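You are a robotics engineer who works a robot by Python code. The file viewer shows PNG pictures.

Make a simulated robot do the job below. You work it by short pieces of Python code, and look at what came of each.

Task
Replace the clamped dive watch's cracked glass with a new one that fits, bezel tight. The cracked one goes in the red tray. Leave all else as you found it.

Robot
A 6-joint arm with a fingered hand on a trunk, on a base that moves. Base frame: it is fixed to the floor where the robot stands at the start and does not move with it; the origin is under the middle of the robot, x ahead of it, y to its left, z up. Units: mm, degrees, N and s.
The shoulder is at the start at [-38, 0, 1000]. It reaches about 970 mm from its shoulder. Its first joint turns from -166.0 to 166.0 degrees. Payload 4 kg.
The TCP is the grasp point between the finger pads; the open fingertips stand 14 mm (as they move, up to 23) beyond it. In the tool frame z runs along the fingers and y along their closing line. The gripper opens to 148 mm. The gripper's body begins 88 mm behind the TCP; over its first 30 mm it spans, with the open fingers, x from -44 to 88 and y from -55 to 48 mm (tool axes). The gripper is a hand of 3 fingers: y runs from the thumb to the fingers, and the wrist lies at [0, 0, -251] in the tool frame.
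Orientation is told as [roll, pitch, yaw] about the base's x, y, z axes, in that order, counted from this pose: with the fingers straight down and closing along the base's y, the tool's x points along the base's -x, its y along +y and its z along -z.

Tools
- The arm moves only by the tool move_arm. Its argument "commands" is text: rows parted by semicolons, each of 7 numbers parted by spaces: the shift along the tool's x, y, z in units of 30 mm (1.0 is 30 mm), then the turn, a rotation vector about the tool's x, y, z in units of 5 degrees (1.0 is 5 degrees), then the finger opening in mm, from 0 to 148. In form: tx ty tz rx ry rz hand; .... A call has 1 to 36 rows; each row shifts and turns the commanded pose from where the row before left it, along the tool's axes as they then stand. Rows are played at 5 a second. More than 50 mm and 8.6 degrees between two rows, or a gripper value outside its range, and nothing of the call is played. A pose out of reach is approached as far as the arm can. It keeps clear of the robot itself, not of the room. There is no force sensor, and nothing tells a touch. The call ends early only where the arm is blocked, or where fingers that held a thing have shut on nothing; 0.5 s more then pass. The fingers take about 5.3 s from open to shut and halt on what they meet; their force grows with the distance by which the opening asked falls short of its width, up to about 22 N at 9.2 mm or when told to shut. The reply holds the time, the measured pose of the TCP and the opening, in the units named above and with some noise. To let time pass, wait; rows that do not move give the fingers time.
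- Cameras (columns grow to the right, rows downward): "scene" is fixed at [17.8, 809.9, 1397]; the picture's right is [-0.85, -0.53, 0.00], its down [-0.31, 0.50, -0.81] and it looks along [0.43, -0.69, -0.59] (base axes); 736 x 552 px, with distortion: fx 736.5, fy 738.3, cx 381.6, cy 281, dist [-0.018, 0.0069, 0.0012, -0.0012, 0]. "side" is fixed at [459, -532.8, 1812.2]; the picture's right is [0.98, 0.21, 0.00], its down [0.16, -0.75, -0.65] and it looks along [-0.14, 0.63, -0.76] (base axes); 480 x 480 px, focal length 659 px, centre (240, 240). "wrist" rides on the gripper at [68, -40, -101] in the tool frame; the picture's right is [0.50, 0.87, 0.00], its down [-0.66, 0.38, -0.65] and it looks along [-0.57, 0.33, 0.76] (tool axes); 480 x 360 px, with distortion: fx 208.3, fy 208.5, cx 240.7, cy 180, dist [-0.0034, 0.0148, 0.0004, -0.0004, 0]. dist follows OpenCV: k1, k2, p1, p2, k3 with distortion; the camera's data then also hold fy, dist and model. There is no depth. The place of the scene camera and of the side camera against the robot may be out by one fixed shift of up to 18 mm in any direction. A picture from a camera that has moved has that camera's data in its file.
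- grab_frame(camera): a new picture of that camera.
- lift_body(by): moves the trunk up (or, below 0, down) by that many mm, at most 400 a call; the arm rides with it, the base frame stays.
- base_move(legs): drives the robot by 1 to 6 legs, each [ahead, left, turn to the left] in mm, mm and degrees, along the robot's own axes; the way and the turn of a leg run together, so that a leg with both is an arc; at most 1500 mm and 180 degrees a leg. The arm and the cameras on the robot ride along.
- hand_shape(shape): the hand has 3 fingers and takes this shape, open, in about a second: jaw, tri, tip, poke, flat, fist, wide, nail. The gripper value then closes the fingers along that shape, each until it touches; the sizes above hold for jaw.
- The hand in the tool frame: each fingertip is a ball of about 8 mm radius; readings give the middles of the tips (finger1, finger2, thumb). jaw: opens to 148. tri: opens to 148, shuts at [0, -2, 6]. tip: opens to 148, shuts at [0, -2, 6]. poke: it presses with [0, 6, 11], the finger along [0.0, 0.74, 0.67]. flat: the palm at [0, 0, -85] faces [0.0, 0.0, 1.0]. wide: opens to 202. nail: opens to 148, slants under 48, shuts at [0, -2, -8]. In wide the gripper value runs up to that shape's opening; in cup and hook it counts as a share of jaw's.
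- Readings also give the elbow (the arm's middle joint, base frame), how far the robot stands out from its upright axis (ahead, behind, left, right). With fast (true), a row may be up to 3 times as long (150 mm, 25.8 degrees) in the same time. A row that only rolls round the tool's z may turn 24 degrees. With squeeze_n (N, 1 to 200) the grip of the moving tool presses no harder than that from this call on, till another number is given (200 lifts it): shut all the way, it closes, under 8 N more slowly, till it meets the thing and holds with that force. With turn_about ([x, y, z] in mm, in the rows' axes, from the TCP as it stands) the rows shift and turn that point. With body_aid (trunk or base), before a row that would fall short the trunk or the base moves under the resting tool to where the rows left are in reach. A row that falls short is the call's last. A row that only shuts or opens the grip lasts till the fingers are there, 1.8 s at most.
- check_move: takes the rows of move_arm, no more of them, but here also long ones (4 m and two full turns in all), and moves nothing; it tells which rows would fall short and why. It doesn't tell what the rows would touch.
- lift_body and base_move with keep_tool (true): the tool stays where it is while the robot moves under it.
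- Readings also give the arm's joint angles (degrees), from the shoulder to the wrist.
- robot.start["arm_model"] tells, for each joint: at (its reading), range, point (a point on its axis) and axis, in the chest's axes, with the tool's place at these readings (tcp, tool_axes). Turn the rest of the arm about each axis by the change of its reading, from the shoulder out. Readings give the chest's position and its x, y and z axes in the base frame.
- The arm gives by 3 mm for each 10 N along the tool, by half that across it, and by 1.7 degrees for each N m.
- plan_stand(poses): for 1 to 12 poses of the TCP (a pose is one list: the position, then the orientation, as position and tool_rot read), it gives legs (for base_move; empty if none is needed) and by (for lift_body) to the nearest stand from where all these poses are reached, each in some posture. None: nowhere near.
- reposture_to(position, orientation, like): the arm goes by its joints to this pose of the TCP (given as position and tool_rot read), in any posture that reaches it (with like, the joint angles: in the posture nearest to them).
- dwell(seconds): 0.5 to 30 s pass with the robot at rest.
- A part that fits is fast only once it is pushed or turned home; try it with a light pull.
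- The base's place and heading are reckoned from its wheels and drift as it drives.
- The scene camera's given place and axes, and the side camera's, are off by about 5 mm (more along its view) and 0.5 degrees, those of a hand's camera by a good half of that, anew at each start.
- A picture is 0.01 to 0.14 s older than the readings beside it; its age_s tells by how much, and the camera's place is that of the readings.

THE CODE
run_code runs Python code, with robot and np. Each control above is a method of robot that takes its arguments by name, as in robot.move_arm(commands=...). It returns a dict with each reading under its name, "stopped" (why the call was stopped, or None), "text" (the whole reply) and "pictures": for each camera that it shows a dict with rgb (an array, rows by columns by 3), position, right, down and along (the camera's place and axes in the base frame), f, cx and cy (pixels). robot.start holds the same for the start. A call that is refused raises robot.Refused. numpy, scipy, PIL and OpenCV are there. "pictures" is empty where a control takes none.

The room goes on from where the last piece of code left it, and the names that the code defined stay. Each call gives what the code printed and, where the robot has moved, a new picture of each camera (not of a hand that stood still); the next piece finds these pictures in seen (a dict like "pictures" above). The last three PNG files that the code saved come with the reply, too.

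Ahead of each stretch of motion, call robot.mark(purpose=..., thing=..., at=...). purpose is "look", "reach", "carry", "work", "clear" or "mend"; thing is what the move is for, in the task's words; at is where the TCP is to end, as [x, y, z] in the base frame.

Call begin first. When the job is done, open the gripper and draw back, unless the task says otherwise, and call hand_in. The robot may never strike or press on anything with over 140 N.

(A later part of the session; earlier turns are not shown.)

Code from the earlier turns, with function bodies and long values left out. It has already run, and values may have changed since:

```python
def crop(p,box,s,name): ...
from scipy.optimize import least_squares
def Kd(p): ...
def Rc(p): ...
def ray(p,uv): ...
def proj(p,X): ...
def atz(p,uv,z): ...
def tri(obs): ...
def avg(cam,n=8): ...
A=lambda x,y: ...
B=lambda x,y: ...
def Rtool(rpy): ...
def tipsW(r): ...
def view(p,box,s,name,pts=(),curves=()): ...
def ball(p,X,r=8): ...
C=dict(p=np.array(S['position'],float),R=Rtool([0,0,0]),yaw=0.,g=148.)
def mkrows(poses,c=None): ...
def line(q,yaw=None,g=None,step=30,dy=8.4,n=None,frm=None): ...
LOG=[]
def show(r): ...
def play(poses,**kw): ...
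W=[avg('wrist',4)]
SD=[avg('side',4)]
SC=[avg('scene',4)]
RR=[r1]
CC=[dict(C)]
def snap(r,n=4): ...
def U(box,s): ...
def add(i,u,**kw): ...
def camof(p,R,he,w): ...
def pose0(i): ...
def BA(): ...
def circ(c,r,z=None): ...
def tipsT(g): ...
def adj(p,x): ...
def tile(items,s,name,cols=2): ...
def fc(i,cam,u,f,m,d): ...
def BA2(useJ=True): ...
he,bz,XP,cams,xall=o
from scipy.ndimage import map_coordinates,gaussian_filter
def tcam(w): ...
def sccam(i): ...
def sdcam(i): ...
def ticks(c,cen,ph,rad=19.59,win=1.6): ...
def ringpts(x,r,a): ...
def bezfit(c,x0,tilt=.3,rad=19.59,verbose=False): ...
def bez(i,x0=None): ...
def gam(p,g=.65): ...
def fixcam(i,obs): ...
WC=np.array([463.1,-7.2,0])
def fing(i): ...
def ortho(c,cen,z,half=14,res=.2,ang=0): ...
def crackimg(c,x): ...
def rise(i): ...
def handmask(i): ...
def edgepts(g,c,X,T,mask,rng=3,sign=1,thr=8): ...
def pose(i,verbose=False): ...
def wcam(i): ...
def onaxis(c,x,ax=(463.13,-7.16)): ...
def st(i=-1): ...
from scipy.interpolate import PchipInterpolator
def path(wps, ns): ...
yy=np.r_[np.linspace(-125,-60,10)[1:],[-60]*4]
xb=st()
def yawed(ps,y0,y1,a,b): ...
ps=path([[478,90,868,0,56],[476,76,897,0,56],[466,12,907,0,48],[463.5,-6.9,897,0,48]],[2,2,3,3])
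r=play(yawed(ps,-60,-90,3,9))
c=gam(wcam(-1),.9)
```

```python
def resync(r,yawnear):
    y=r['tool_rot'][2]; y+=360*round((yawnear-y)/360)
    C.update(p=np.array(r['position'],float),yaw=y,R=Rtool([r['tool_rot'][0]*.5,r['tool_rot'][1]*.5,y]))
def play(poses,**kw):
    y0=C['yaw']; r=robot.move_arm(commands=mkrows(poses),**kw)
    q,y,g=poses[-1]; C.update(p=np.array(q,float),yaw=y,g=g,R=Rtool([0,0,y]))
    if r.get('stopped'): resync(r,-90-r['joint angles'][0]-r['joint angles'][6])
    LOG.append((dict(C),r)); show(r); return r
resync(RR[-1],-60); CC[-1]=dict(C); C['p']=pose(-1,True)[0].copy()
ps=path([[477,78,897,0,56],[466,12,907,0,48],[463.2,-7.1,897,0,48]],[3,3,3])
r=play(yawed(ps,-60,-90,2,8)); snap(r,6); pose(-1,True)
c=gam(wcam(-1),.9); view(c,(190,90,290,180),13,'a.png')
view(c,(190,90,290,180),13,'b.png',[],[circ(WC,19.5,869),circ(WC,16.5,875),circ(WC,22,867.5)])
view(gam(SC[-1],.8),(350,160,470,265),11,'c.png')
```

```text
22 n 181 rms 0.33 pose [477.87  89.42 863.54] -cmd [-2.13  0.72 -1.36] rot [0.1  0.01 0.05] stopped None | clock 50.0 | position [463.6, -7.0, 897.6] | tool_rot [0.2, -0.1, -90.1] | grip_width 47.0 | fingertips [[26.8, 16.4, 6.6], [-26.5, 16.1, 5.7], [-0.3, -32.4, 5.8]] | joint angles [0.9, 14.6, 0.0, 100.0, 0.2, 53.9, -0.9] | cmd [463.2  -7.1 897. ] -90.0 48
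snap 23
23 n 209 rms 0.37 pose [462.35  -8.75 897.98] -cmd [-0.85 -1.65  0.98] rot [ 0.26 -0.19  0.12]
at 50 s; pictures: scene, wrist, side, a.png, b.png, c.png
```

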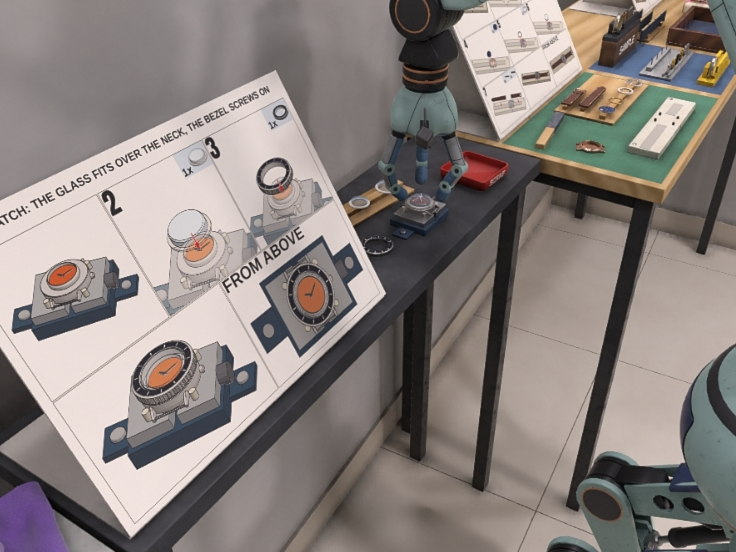

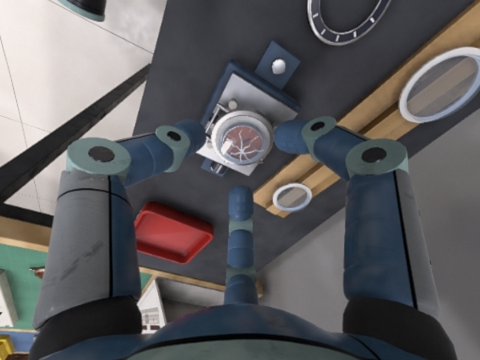

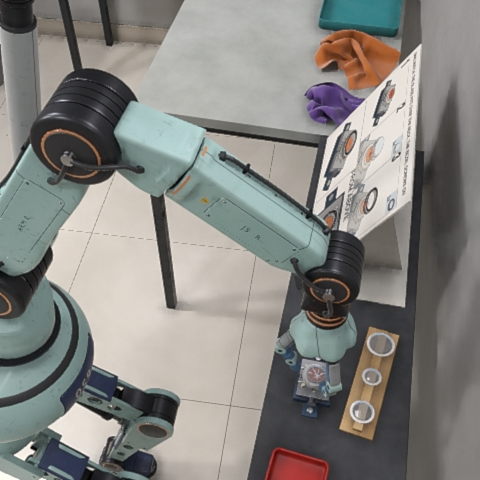

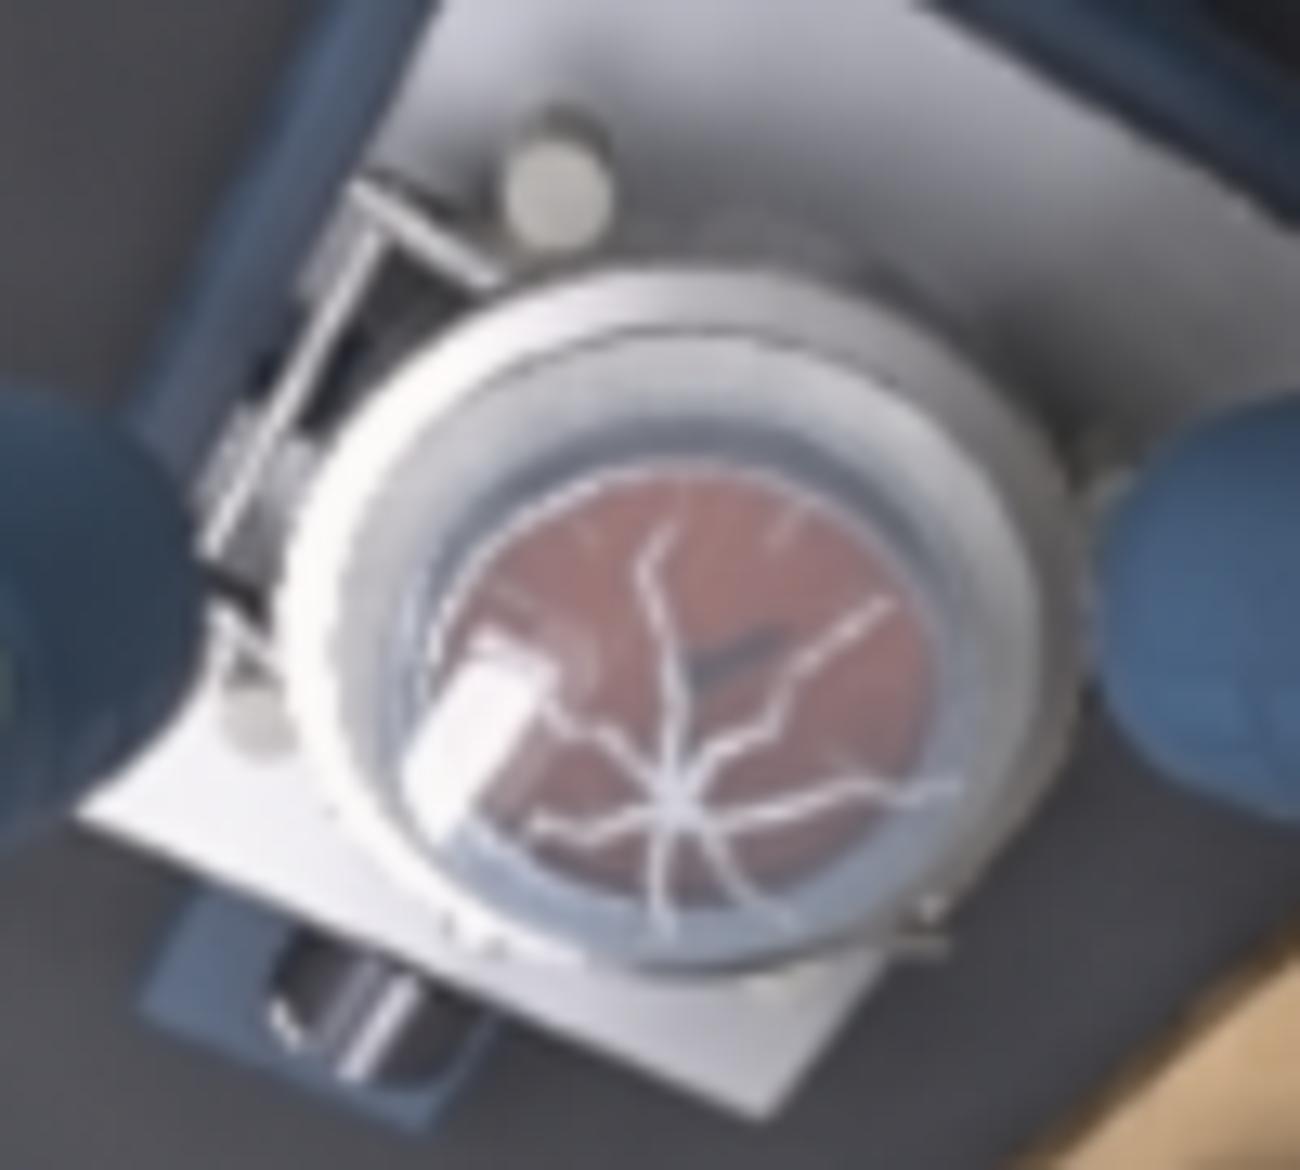

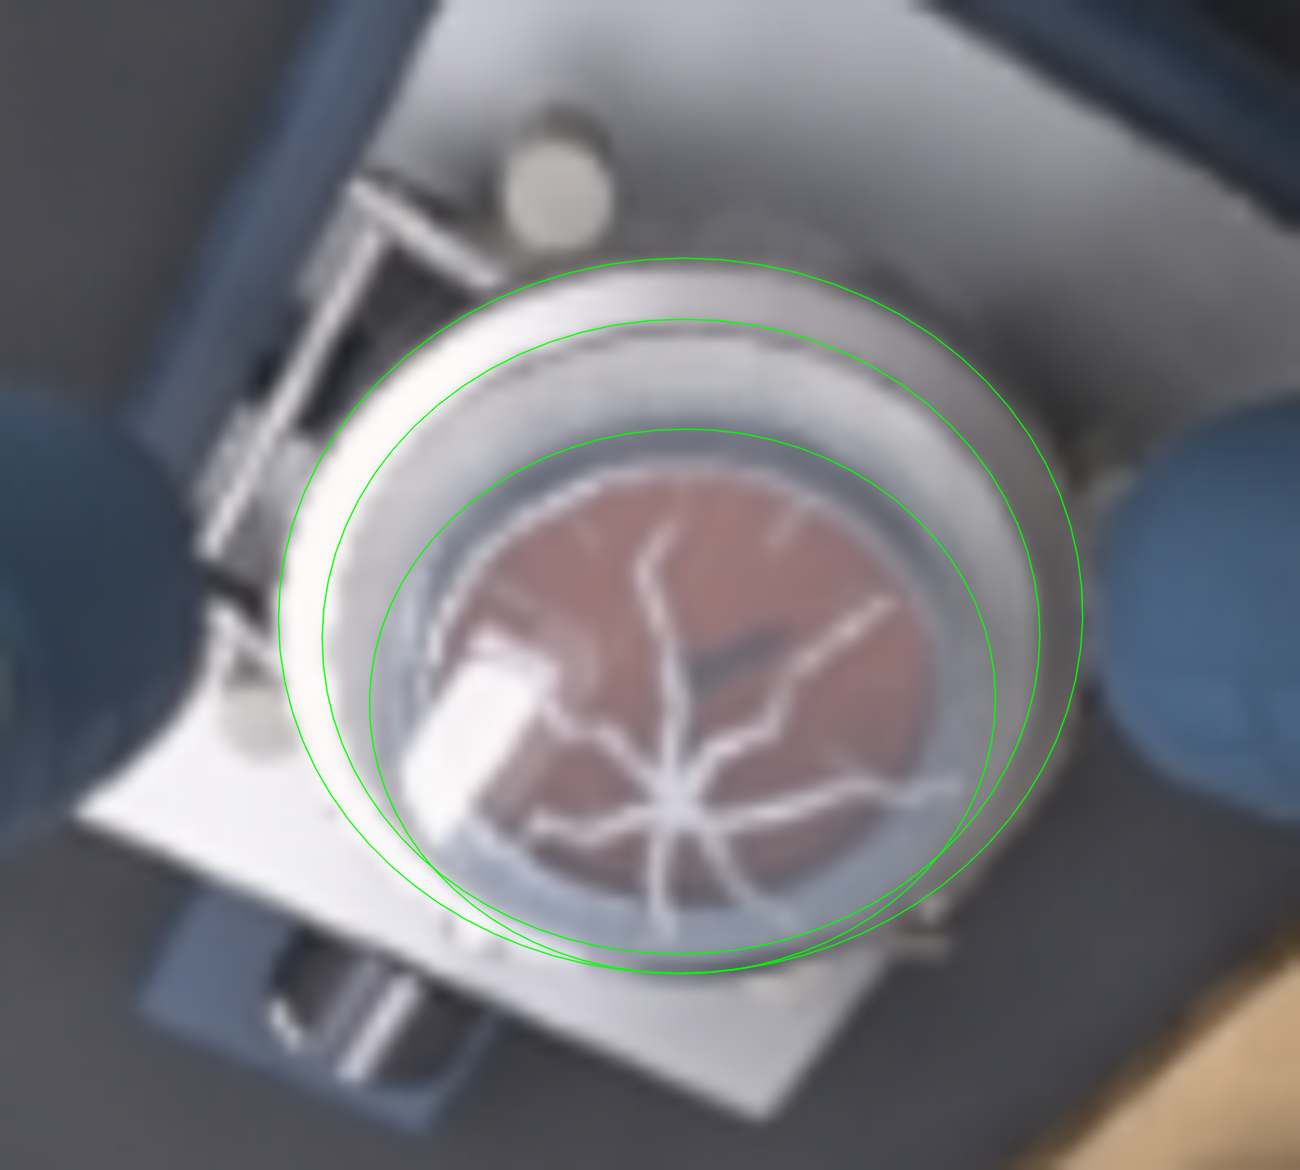

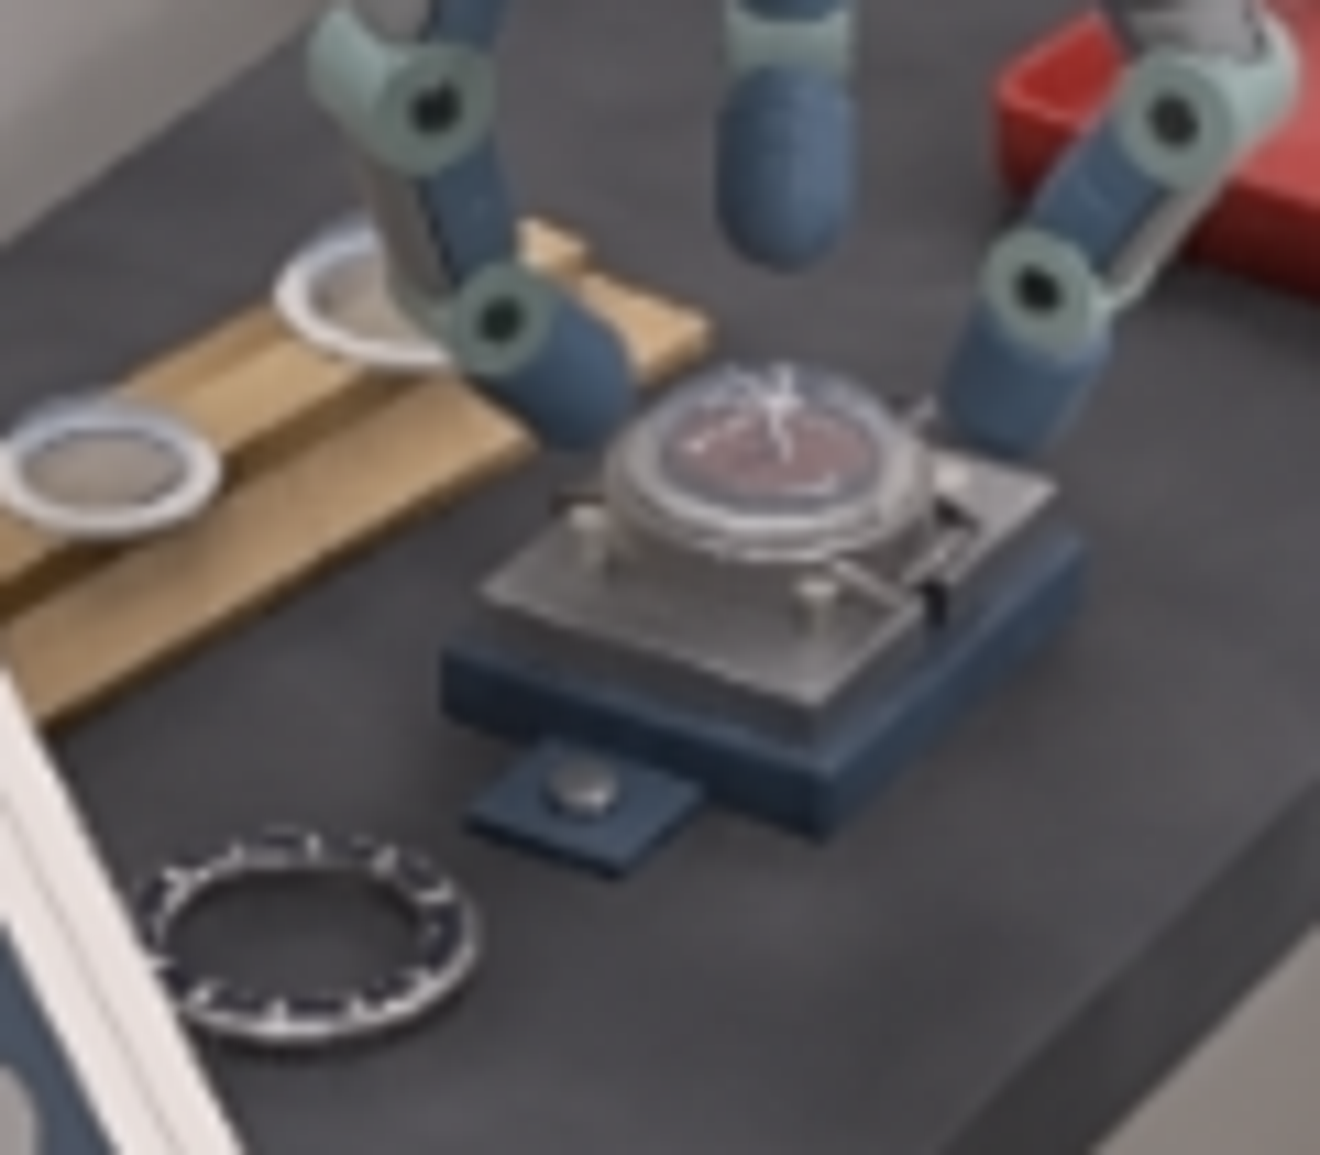

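```python
def circfit(items,x0,prior=(50,50,50,50),ch=2,sign=0,rngs=(4,2,1.5),arc=None,thr=10):
    x=np.array(x0,float); t=np.linspace(0,2*np.pi,90,endpoint=False); E=np.c_[np.cos(t),np.sin(t),0*t]; T=np.c_[-np.sin(t),np.cos(t),0*t]
    for rng in rngs:
        D=[]
        for c,m in items:
            k=np.ones(len(t),bool)
            if arc is not None: v=(c['position']-x[:3])[:2]; k=E[:,:2]@v/np.linalg.norm(v)>np.cos(np.radians(arc))
            g=gaussian_filter(ch(c['rgb']) if callable(ch) else c['rgb'][...,ch].astype(float),.4)
            Y,u,n=edgepts(g,c,(x[:3]+x[3]*E)[k],T[k],m,rng,sign,thr)
            if len(Y): D.append((c,(Y-x[:3])/x[3],u,n))
        s=least_squares(lambda y:np.concatenate([((proj(c,y[:3]+y[3]*e)-u)*n).sum(1)/.3 for c,e,u,n in D]+[(y-x0)/prior]),x,loss='soft_l1'); x=s.x
    print('fit',x,'n',len(s.fun),'rms %.2f'%(np.sqrt(np.mean(s.fun**2))*.3)); return x
its=[(wcam(i),handmask(i)) for i in (0,1,2,3,8,9,10,13,14,15,17,18,19,23)]
GM=circfit(its,[543.3,-46,853,19.3],sign=1,arc=100);GS=circfit(its,[552,19,853,16],sign=1,arc=100);GL=circfit(its,[561,81,853,23],sign=1,arc=100)
GO=circfit([(wcam(i),handmask(i)) for i in (18,23)],[463.1,-7.2,869.5,19.2],prior=(.3,.3,1,2),sign=1,arc=80,rngs=(1,.8),thr=3)
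c=wcam(15);view(c,(40,0,170,110),10,'a.png',[],[circ(GM,GM[3])])
c=wcam(14);view(c,(180,190,310,250),10,'b.png',[],[circ(GM,GM[3])])
c=wcam(18);view(c,(200,200,300,280),12,'c.png')
```

```text
fit [543.56 -46.03 853.16  19.29] n 411 rms 0.27
fit [553.04  19.1  853.13  15.77] n 431 rms 0.26
fit [562.43  83.94 853.21  23.22] n 230 rms 0.39
fit [463.16  -6.81 871.09  18.97] n 57 rms 0.23
at 50 s; pictures: a.png, b.png, c.png
```

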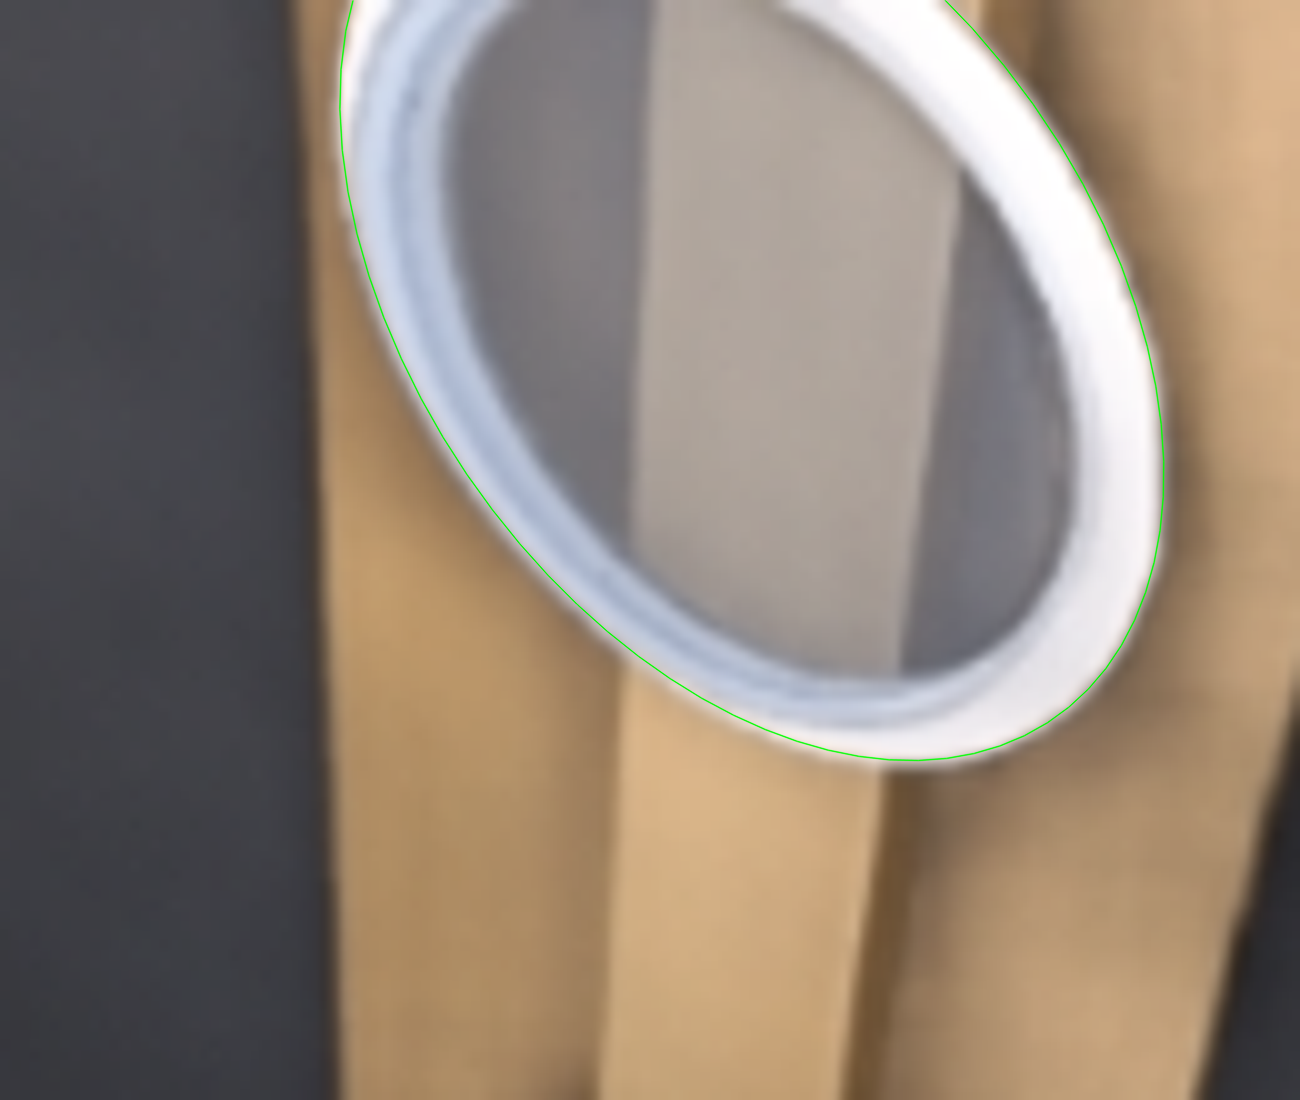

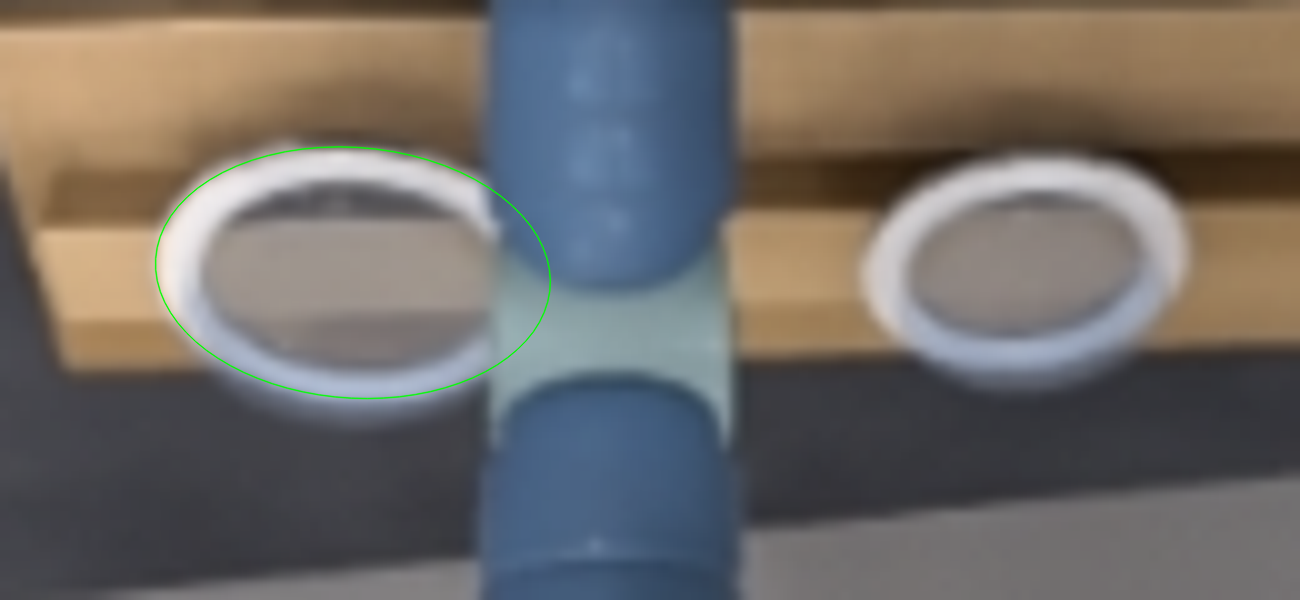

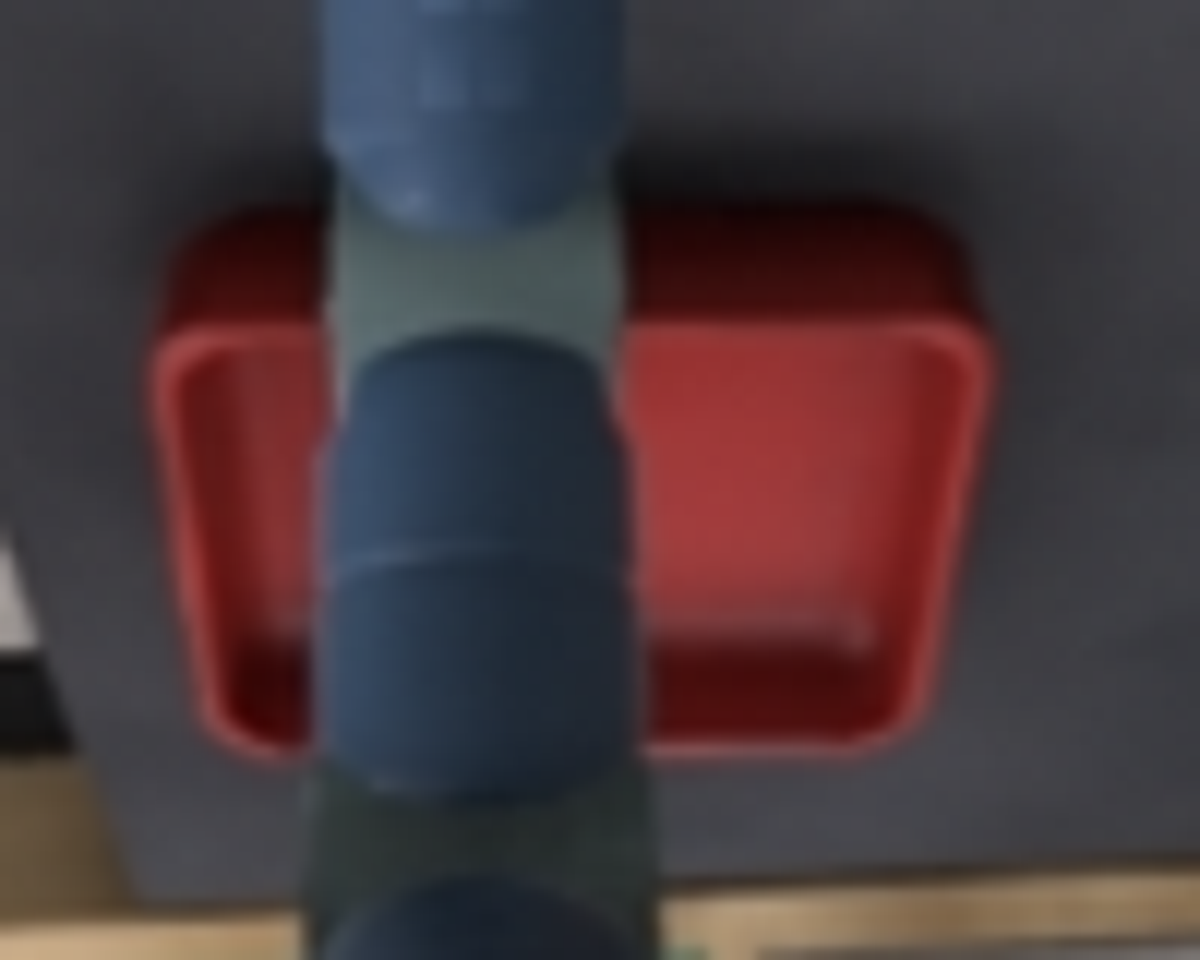

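```python
print(pose0(-1)[0])
r=play(line([463.8,-6.0,884.7],-90,46,n=3)); snap(r,4); pose(-1,True); print(pose0(-1)[0])
c=gam(wcam(-1),.9); p,R=pose(-1)
view(c,(180,100,300,210),11,'a.png',[XP['crack']],[circ(WC,19.2,870.3),circ(WC,22,867.5)]+[ball(c,t) for t in p+(np.array(r['fingertips'])+[0,0,2])@R.T])
view(gam(SC[-1],.8),(370,160,470,245),12,'c.png')
```

```text
[462.67  -7.74 898.31]
stopped None | clock 50.9 | position [463.4, -6.8, 884.9] | tool_rot [0.2, -0.1, -90.1] | grip_width 46.0 | fingertips [[27.7, 15.3, 5.9], [-26.9, 15.5, 5.8], [-0.6, -31.3, 5.8]] | joint angles [0.8, 15.5, 0.0, 100.8, 0.1, 52.1, -0.8] | cmd [463.8  -6.  884.7] -90.0 46
snap 24
24 n 188 rms 0.36 pose [462.72  -7.52 885.16] -cmd [-1.08 -1.52  0.46] rot [ 0.12 -0.19  0.1 ] [463.24  -7.29 885.22]
at 51 s; pictures: scene, wrist, side, a.png, c.png
```

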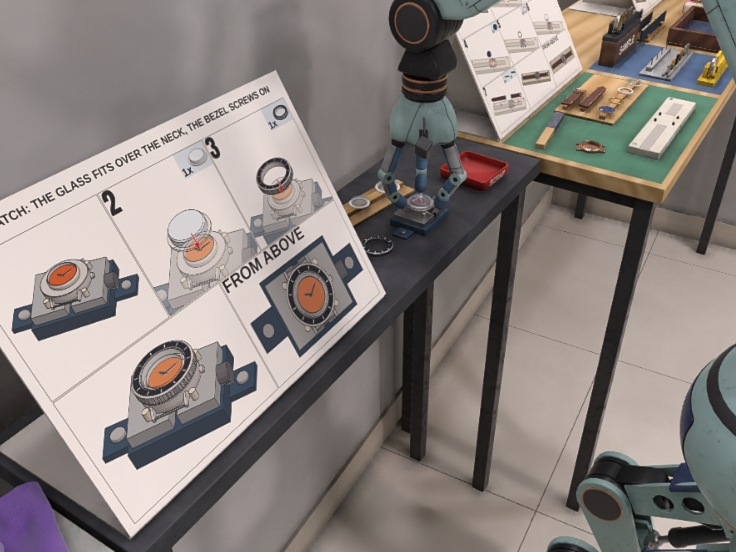

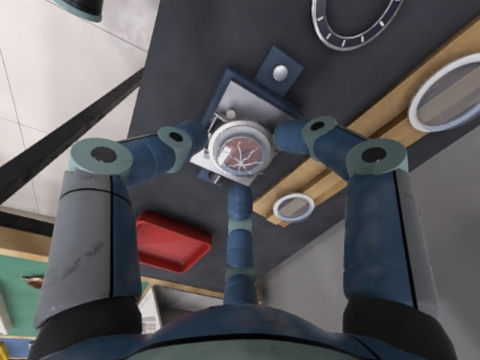

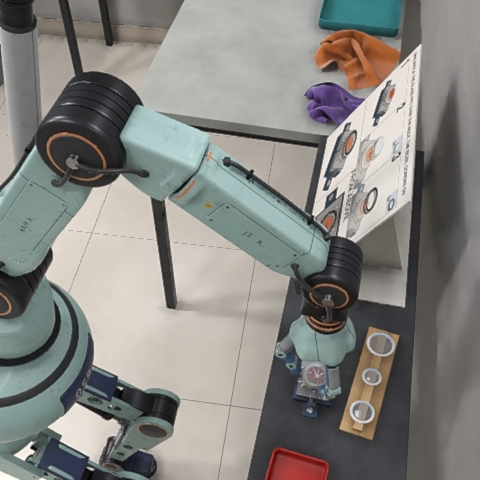

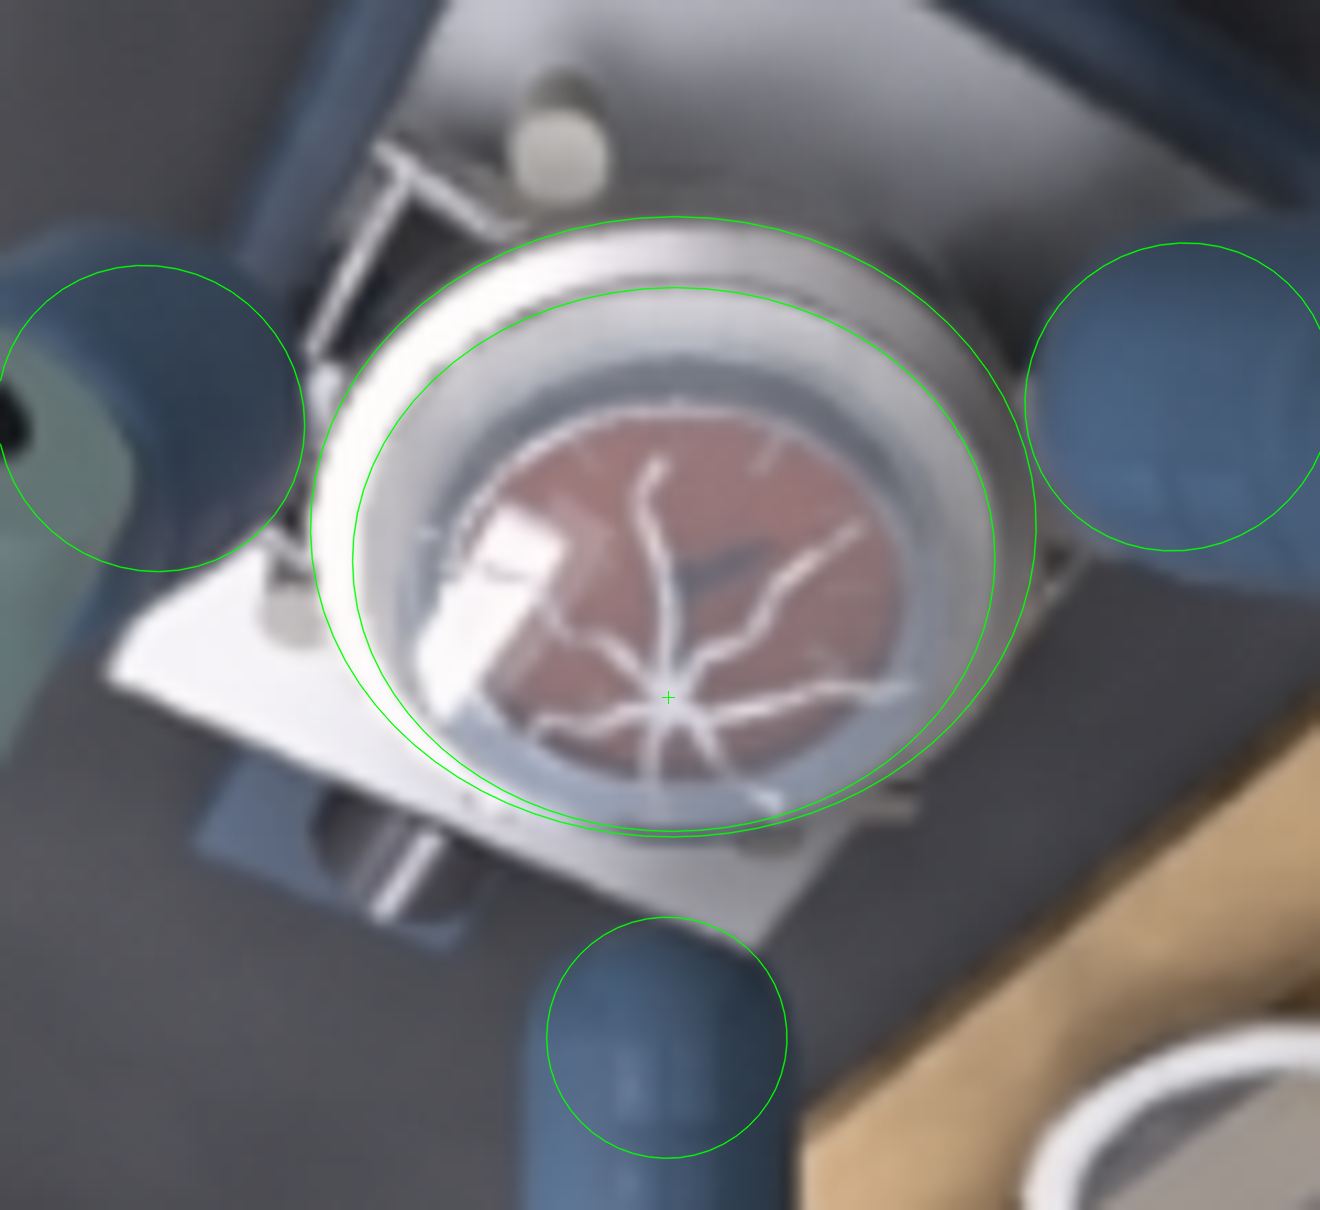

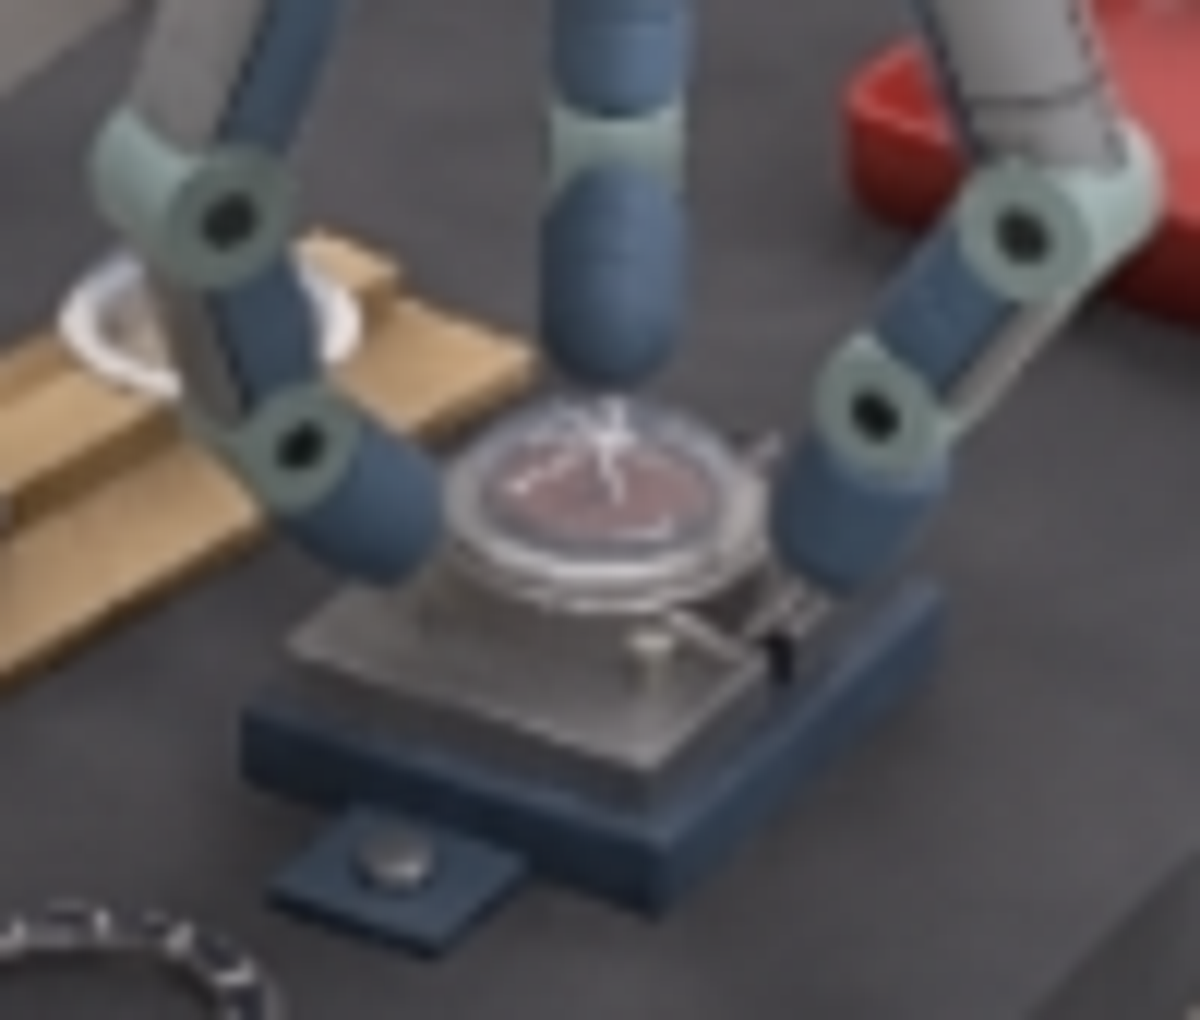

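```python
r=play([(C['p']+[.2,.2,-.3],-90,18)],squeeze_n=8); snap(r,4); pose(-1,True); fing(-1)
robot.mark(purpose='work',thing='cracked glass: pull off the neck',at=[463.1,-7.2,890])
r=play(line(C['p']+[0,0,3.5],n=3)); snap(r,4); pose(-1,True); fing(-1)
tile([(W[-2],(180,100,300,210)),(W[-1],(180,100,300,210))],7,'a.png')
tile([(gam(SC[-2]),(380,165,460,240)),(gam(SC[-1]),(380,165,460,240))],10,'b.png')
```

```text
stopped None | clock 51.9 | position [463.0, -6.2, 887.2] | tool_rot [0.2, -0.1, -90.1] | grip_width 27.9 | fingertips [[17.0, 9.8, 4.9], [-16.9, 9.9, 4.5], [-0.3, -19.4, 5.7]] | joint angles [0.7, 15.5, 0.0, 100.6, 0.1, 52.3, -0.7] | cmd [464.   -5.8 884.4] -90 18
snap 25
25 n 173 rms 0.38 pose [463.17  -7.12 886.95] -cmd [-0.83 -1.32  2.55] rot [ 0.19 -0.07  0.16] tips ang [ 63.31 -61.89 179.48] r [19.51 18.67 20.47] z [881.91 882.36 881.05] side [-0.01 -0.12 -0.3 ]
stopped None | clock 53.0 | position [464.1, -7.1, 890.1] | tool_rot [0.2, -0.1, -90.1] | grip_width 25.3 | fingertips [[15.2, 7.6, 3.7], [-16.4, 8.3, 4.1], [-0.5, -16.7, 4.1]] | joint angles [0.7, 15.3, 0.0, 100.4, 0.1, 52.8, -0.7] | cmd [464.   -5.8 887.9] -90.0 18
snap 26
26 n 174 rms 0.37 pose [463.19  -7.02 889.9 ] -cmd [-0.81 -1.22  2.  ] rot [0.22 0.02 0.17] tips ang [  62.05  -60.71 -179.92] r [17.71 18.3  16.02] z [886.11 885.75 885.67] side [-1.02  1.01 -0.5 ]
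at 53 s; pictures: scene, wrist, side, a.png, b.png
```

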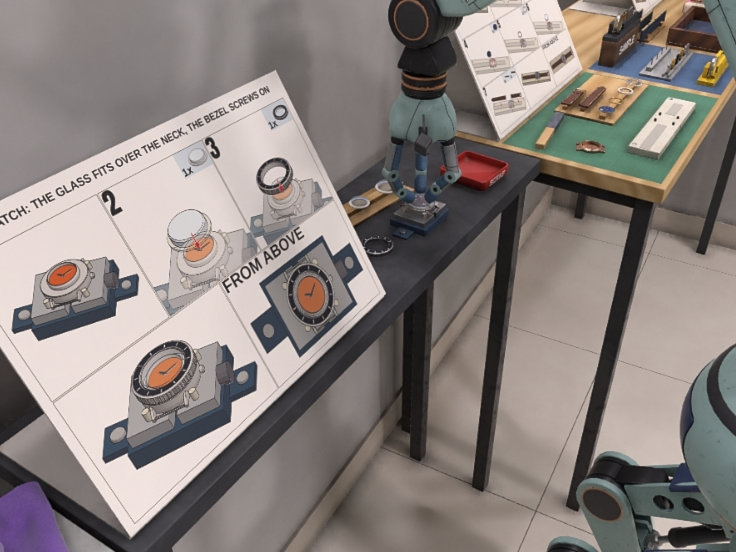

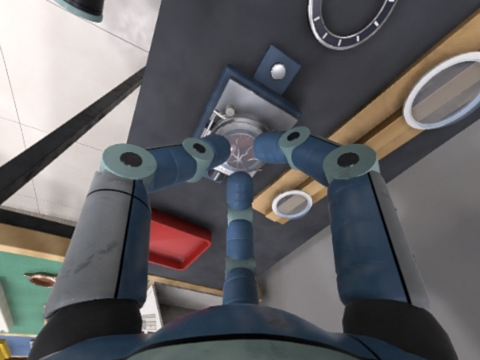

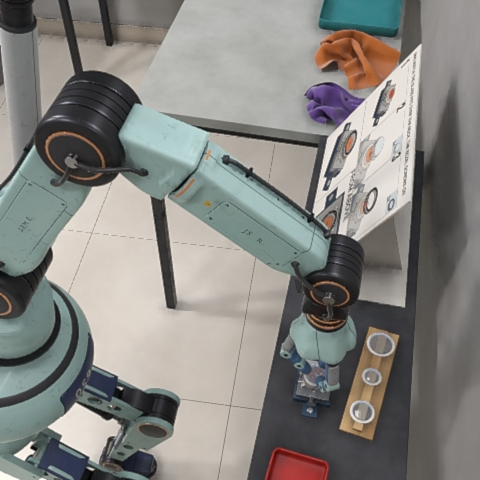

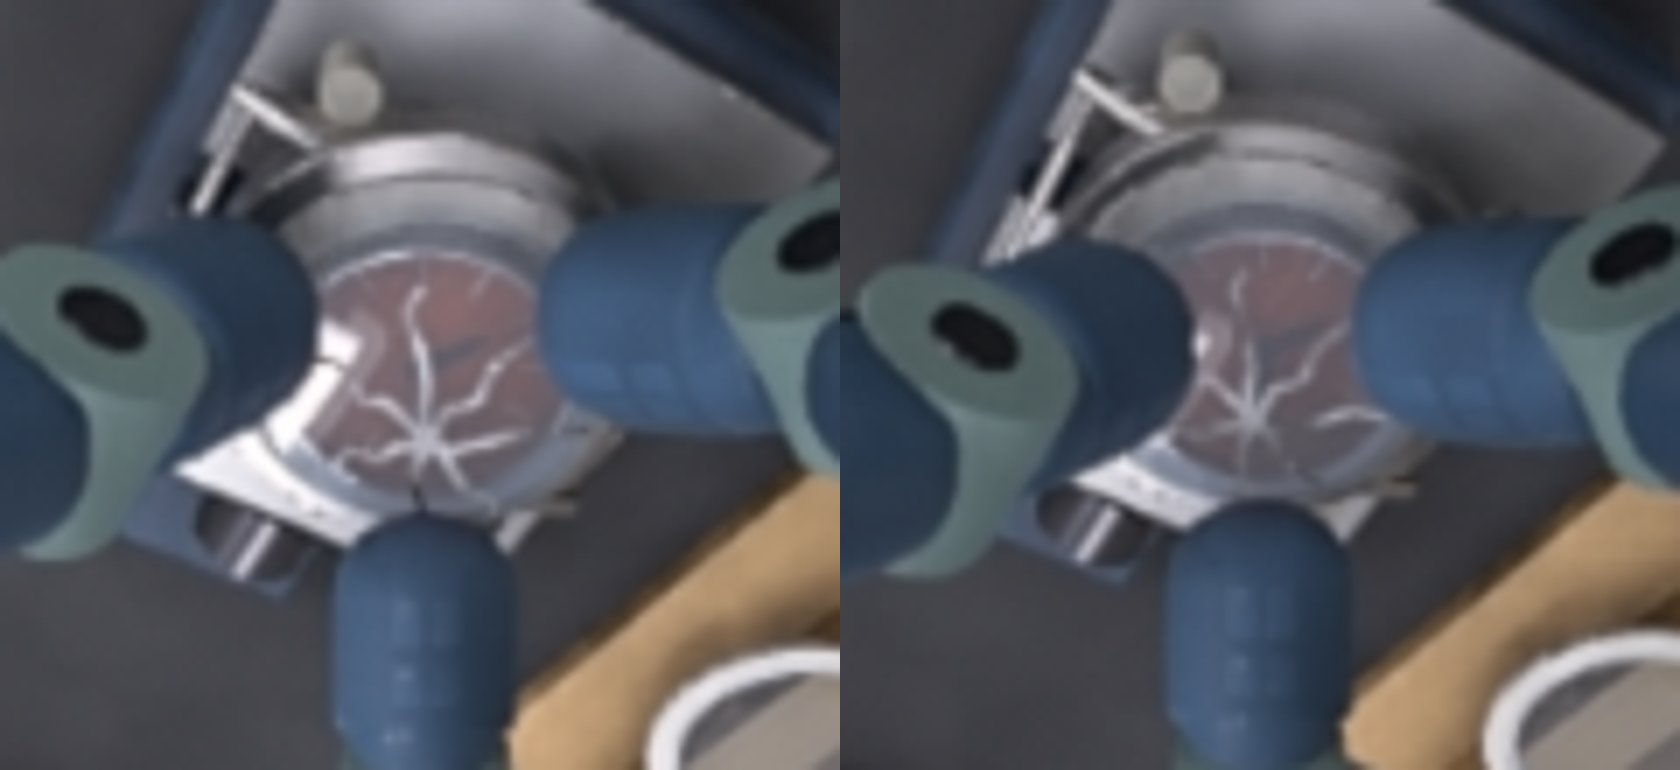

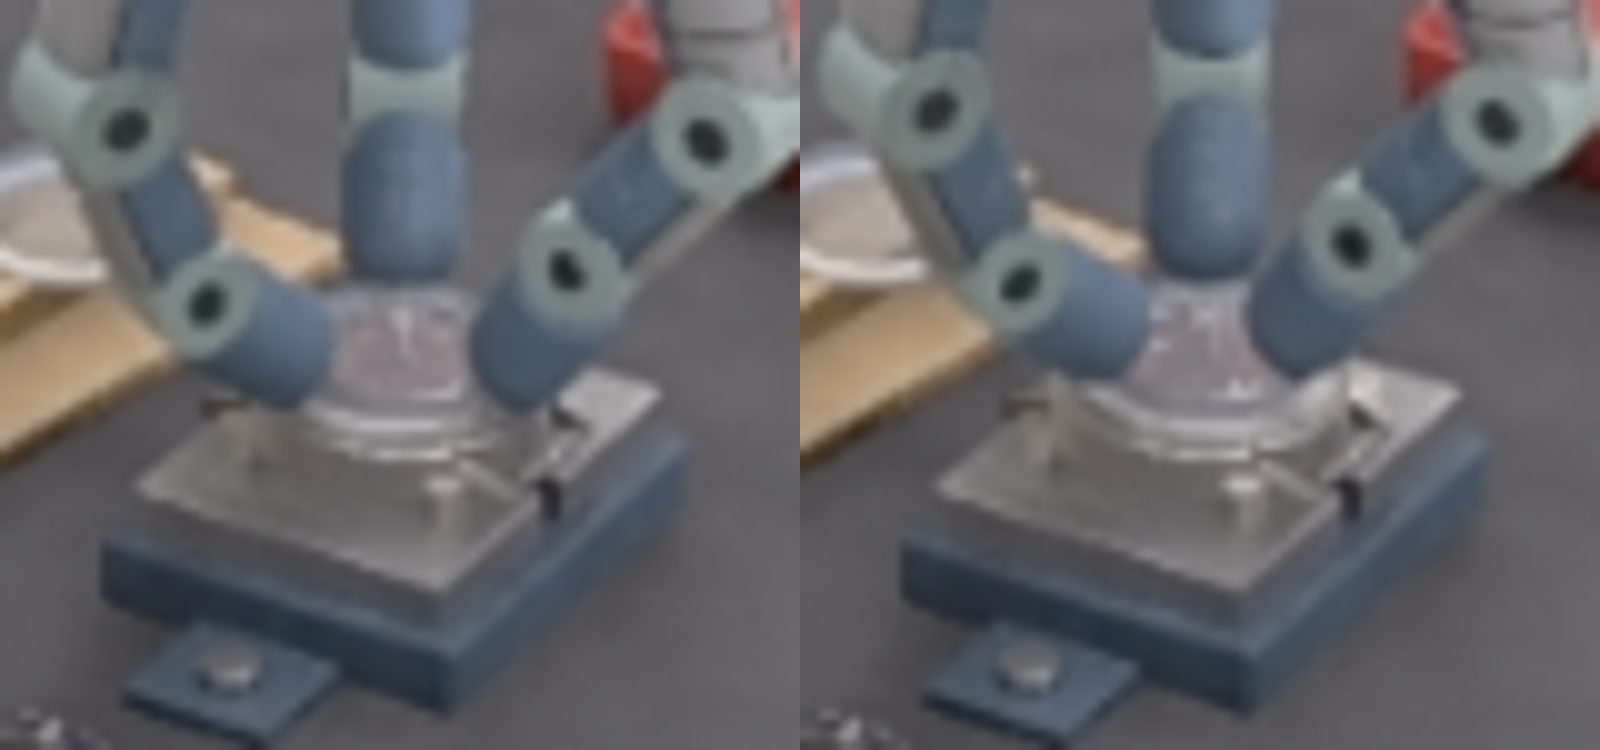

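```python
robot.mark(purpose='mend',thing='cracked glass: change to the nail pinch',at=[463.1,-7.2,894])
r=play([(C['p']+[0,0,6],-90,48)])
r=robot.hand_shape(shape='nail'); show(r); print(r['text'][-400:])
r=play([(C['p'],-90,48)],squeeze_n=8); snap(r,6); pose(-1,True); fing(-1)
p,R=pose(-1); tw=p+np.array(r['fingertips'])@R.T
c=gam(wcam(-1),.8); view(c,(150,90,330,230),7,'a.png',[],[ball(c,t) for t in tw])
c=gam(sccam(-1),.7); view(c,(360,140,480,245),11,'b.png',[],[ball(c,t) for t in tw])
```

```text
stopped None | clock 53.7 | position [463.2, -6.3, 895.0] | tool_rot [0.2, -0.1, -90.1] | grip_width 44.6 | fingertips [[26.6, 14.6, 5.8], [-25.6, 15.3, 6.2], [0.1, -30.9, 5.9]] | joint angles [0.7, 14.9, 0.0, 100.0, 0.1, 53.5, -0.7] | cmd [464.   -5.8 893.9] -90 48
stopped None | clock 54.6 | position [463.2, -6.3, 895.0] | tool_rot [0.2, -0.1, -90.1] | grip_width 140.9 | fingertips [[69.6, 41.0, 7.4], [-70.3, 40.1, 6.3], [-0.3, -81.0, 6.9]] | joint angles [0.7, 14.9, 0.0, 100.0, 0.1, 53.5, -0.7] | cmd [464.   -5.8 893.9] -90 48
nail
fingertips: [[69.6, 41.0, 7.4], [-70.3, 40.1, 6.3], [-0.3, -81.0, 6.9]]
joint angles: [0.7, 14.9, 0.0, 100.0, 0.1, 53.5, -0.7]
elbow: [163.2, -1.4, 1320.1]
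trunk travel left (down, up): [-149.0, 168.0]
robot x, y, heading: [0.9, 1.7, -0.1]
stands out: [516.0, 316.0, 357.0, 260.0]
chest position: [-67.1, -0.1, 1005.4]
chest axes: [[0.9805, 0.0, -0.1963], [0.0, 1.0, 0.0], [0.1963, 0.0, 0.9805]]
stopped None | clock 56.9 | position [463.2, -6.3, 895.0] | tool_rot [0.2, -0.1, -90.1] | grip_width 48.5 | fingertips [[27.0, 16.9, -8.4], [-27.2, 16.3, -8.8], [0.1, -32.2, -7.1]] | joint angles [0.7, 14.9, 0.0, 100.0, 0.1, 53.5, -0.7] | cmd [464.   -5.8 893.9] -90 48
snap 27
27 n 205 rms 0.43 pose [463.16  -7.13 895.08] -cmd [-0.84 -1.33  1.18] rot [ 0.25 -0.26  0.17] tips ang [ 58.96 -58.57 178.16] r [32.53 30.86 32.38] z [903.65 904.09 902.26] side [ 1.14 -0.52  0.1 ]
at 57 s; pictures: scene, wrist, side, a.png, b.png
```

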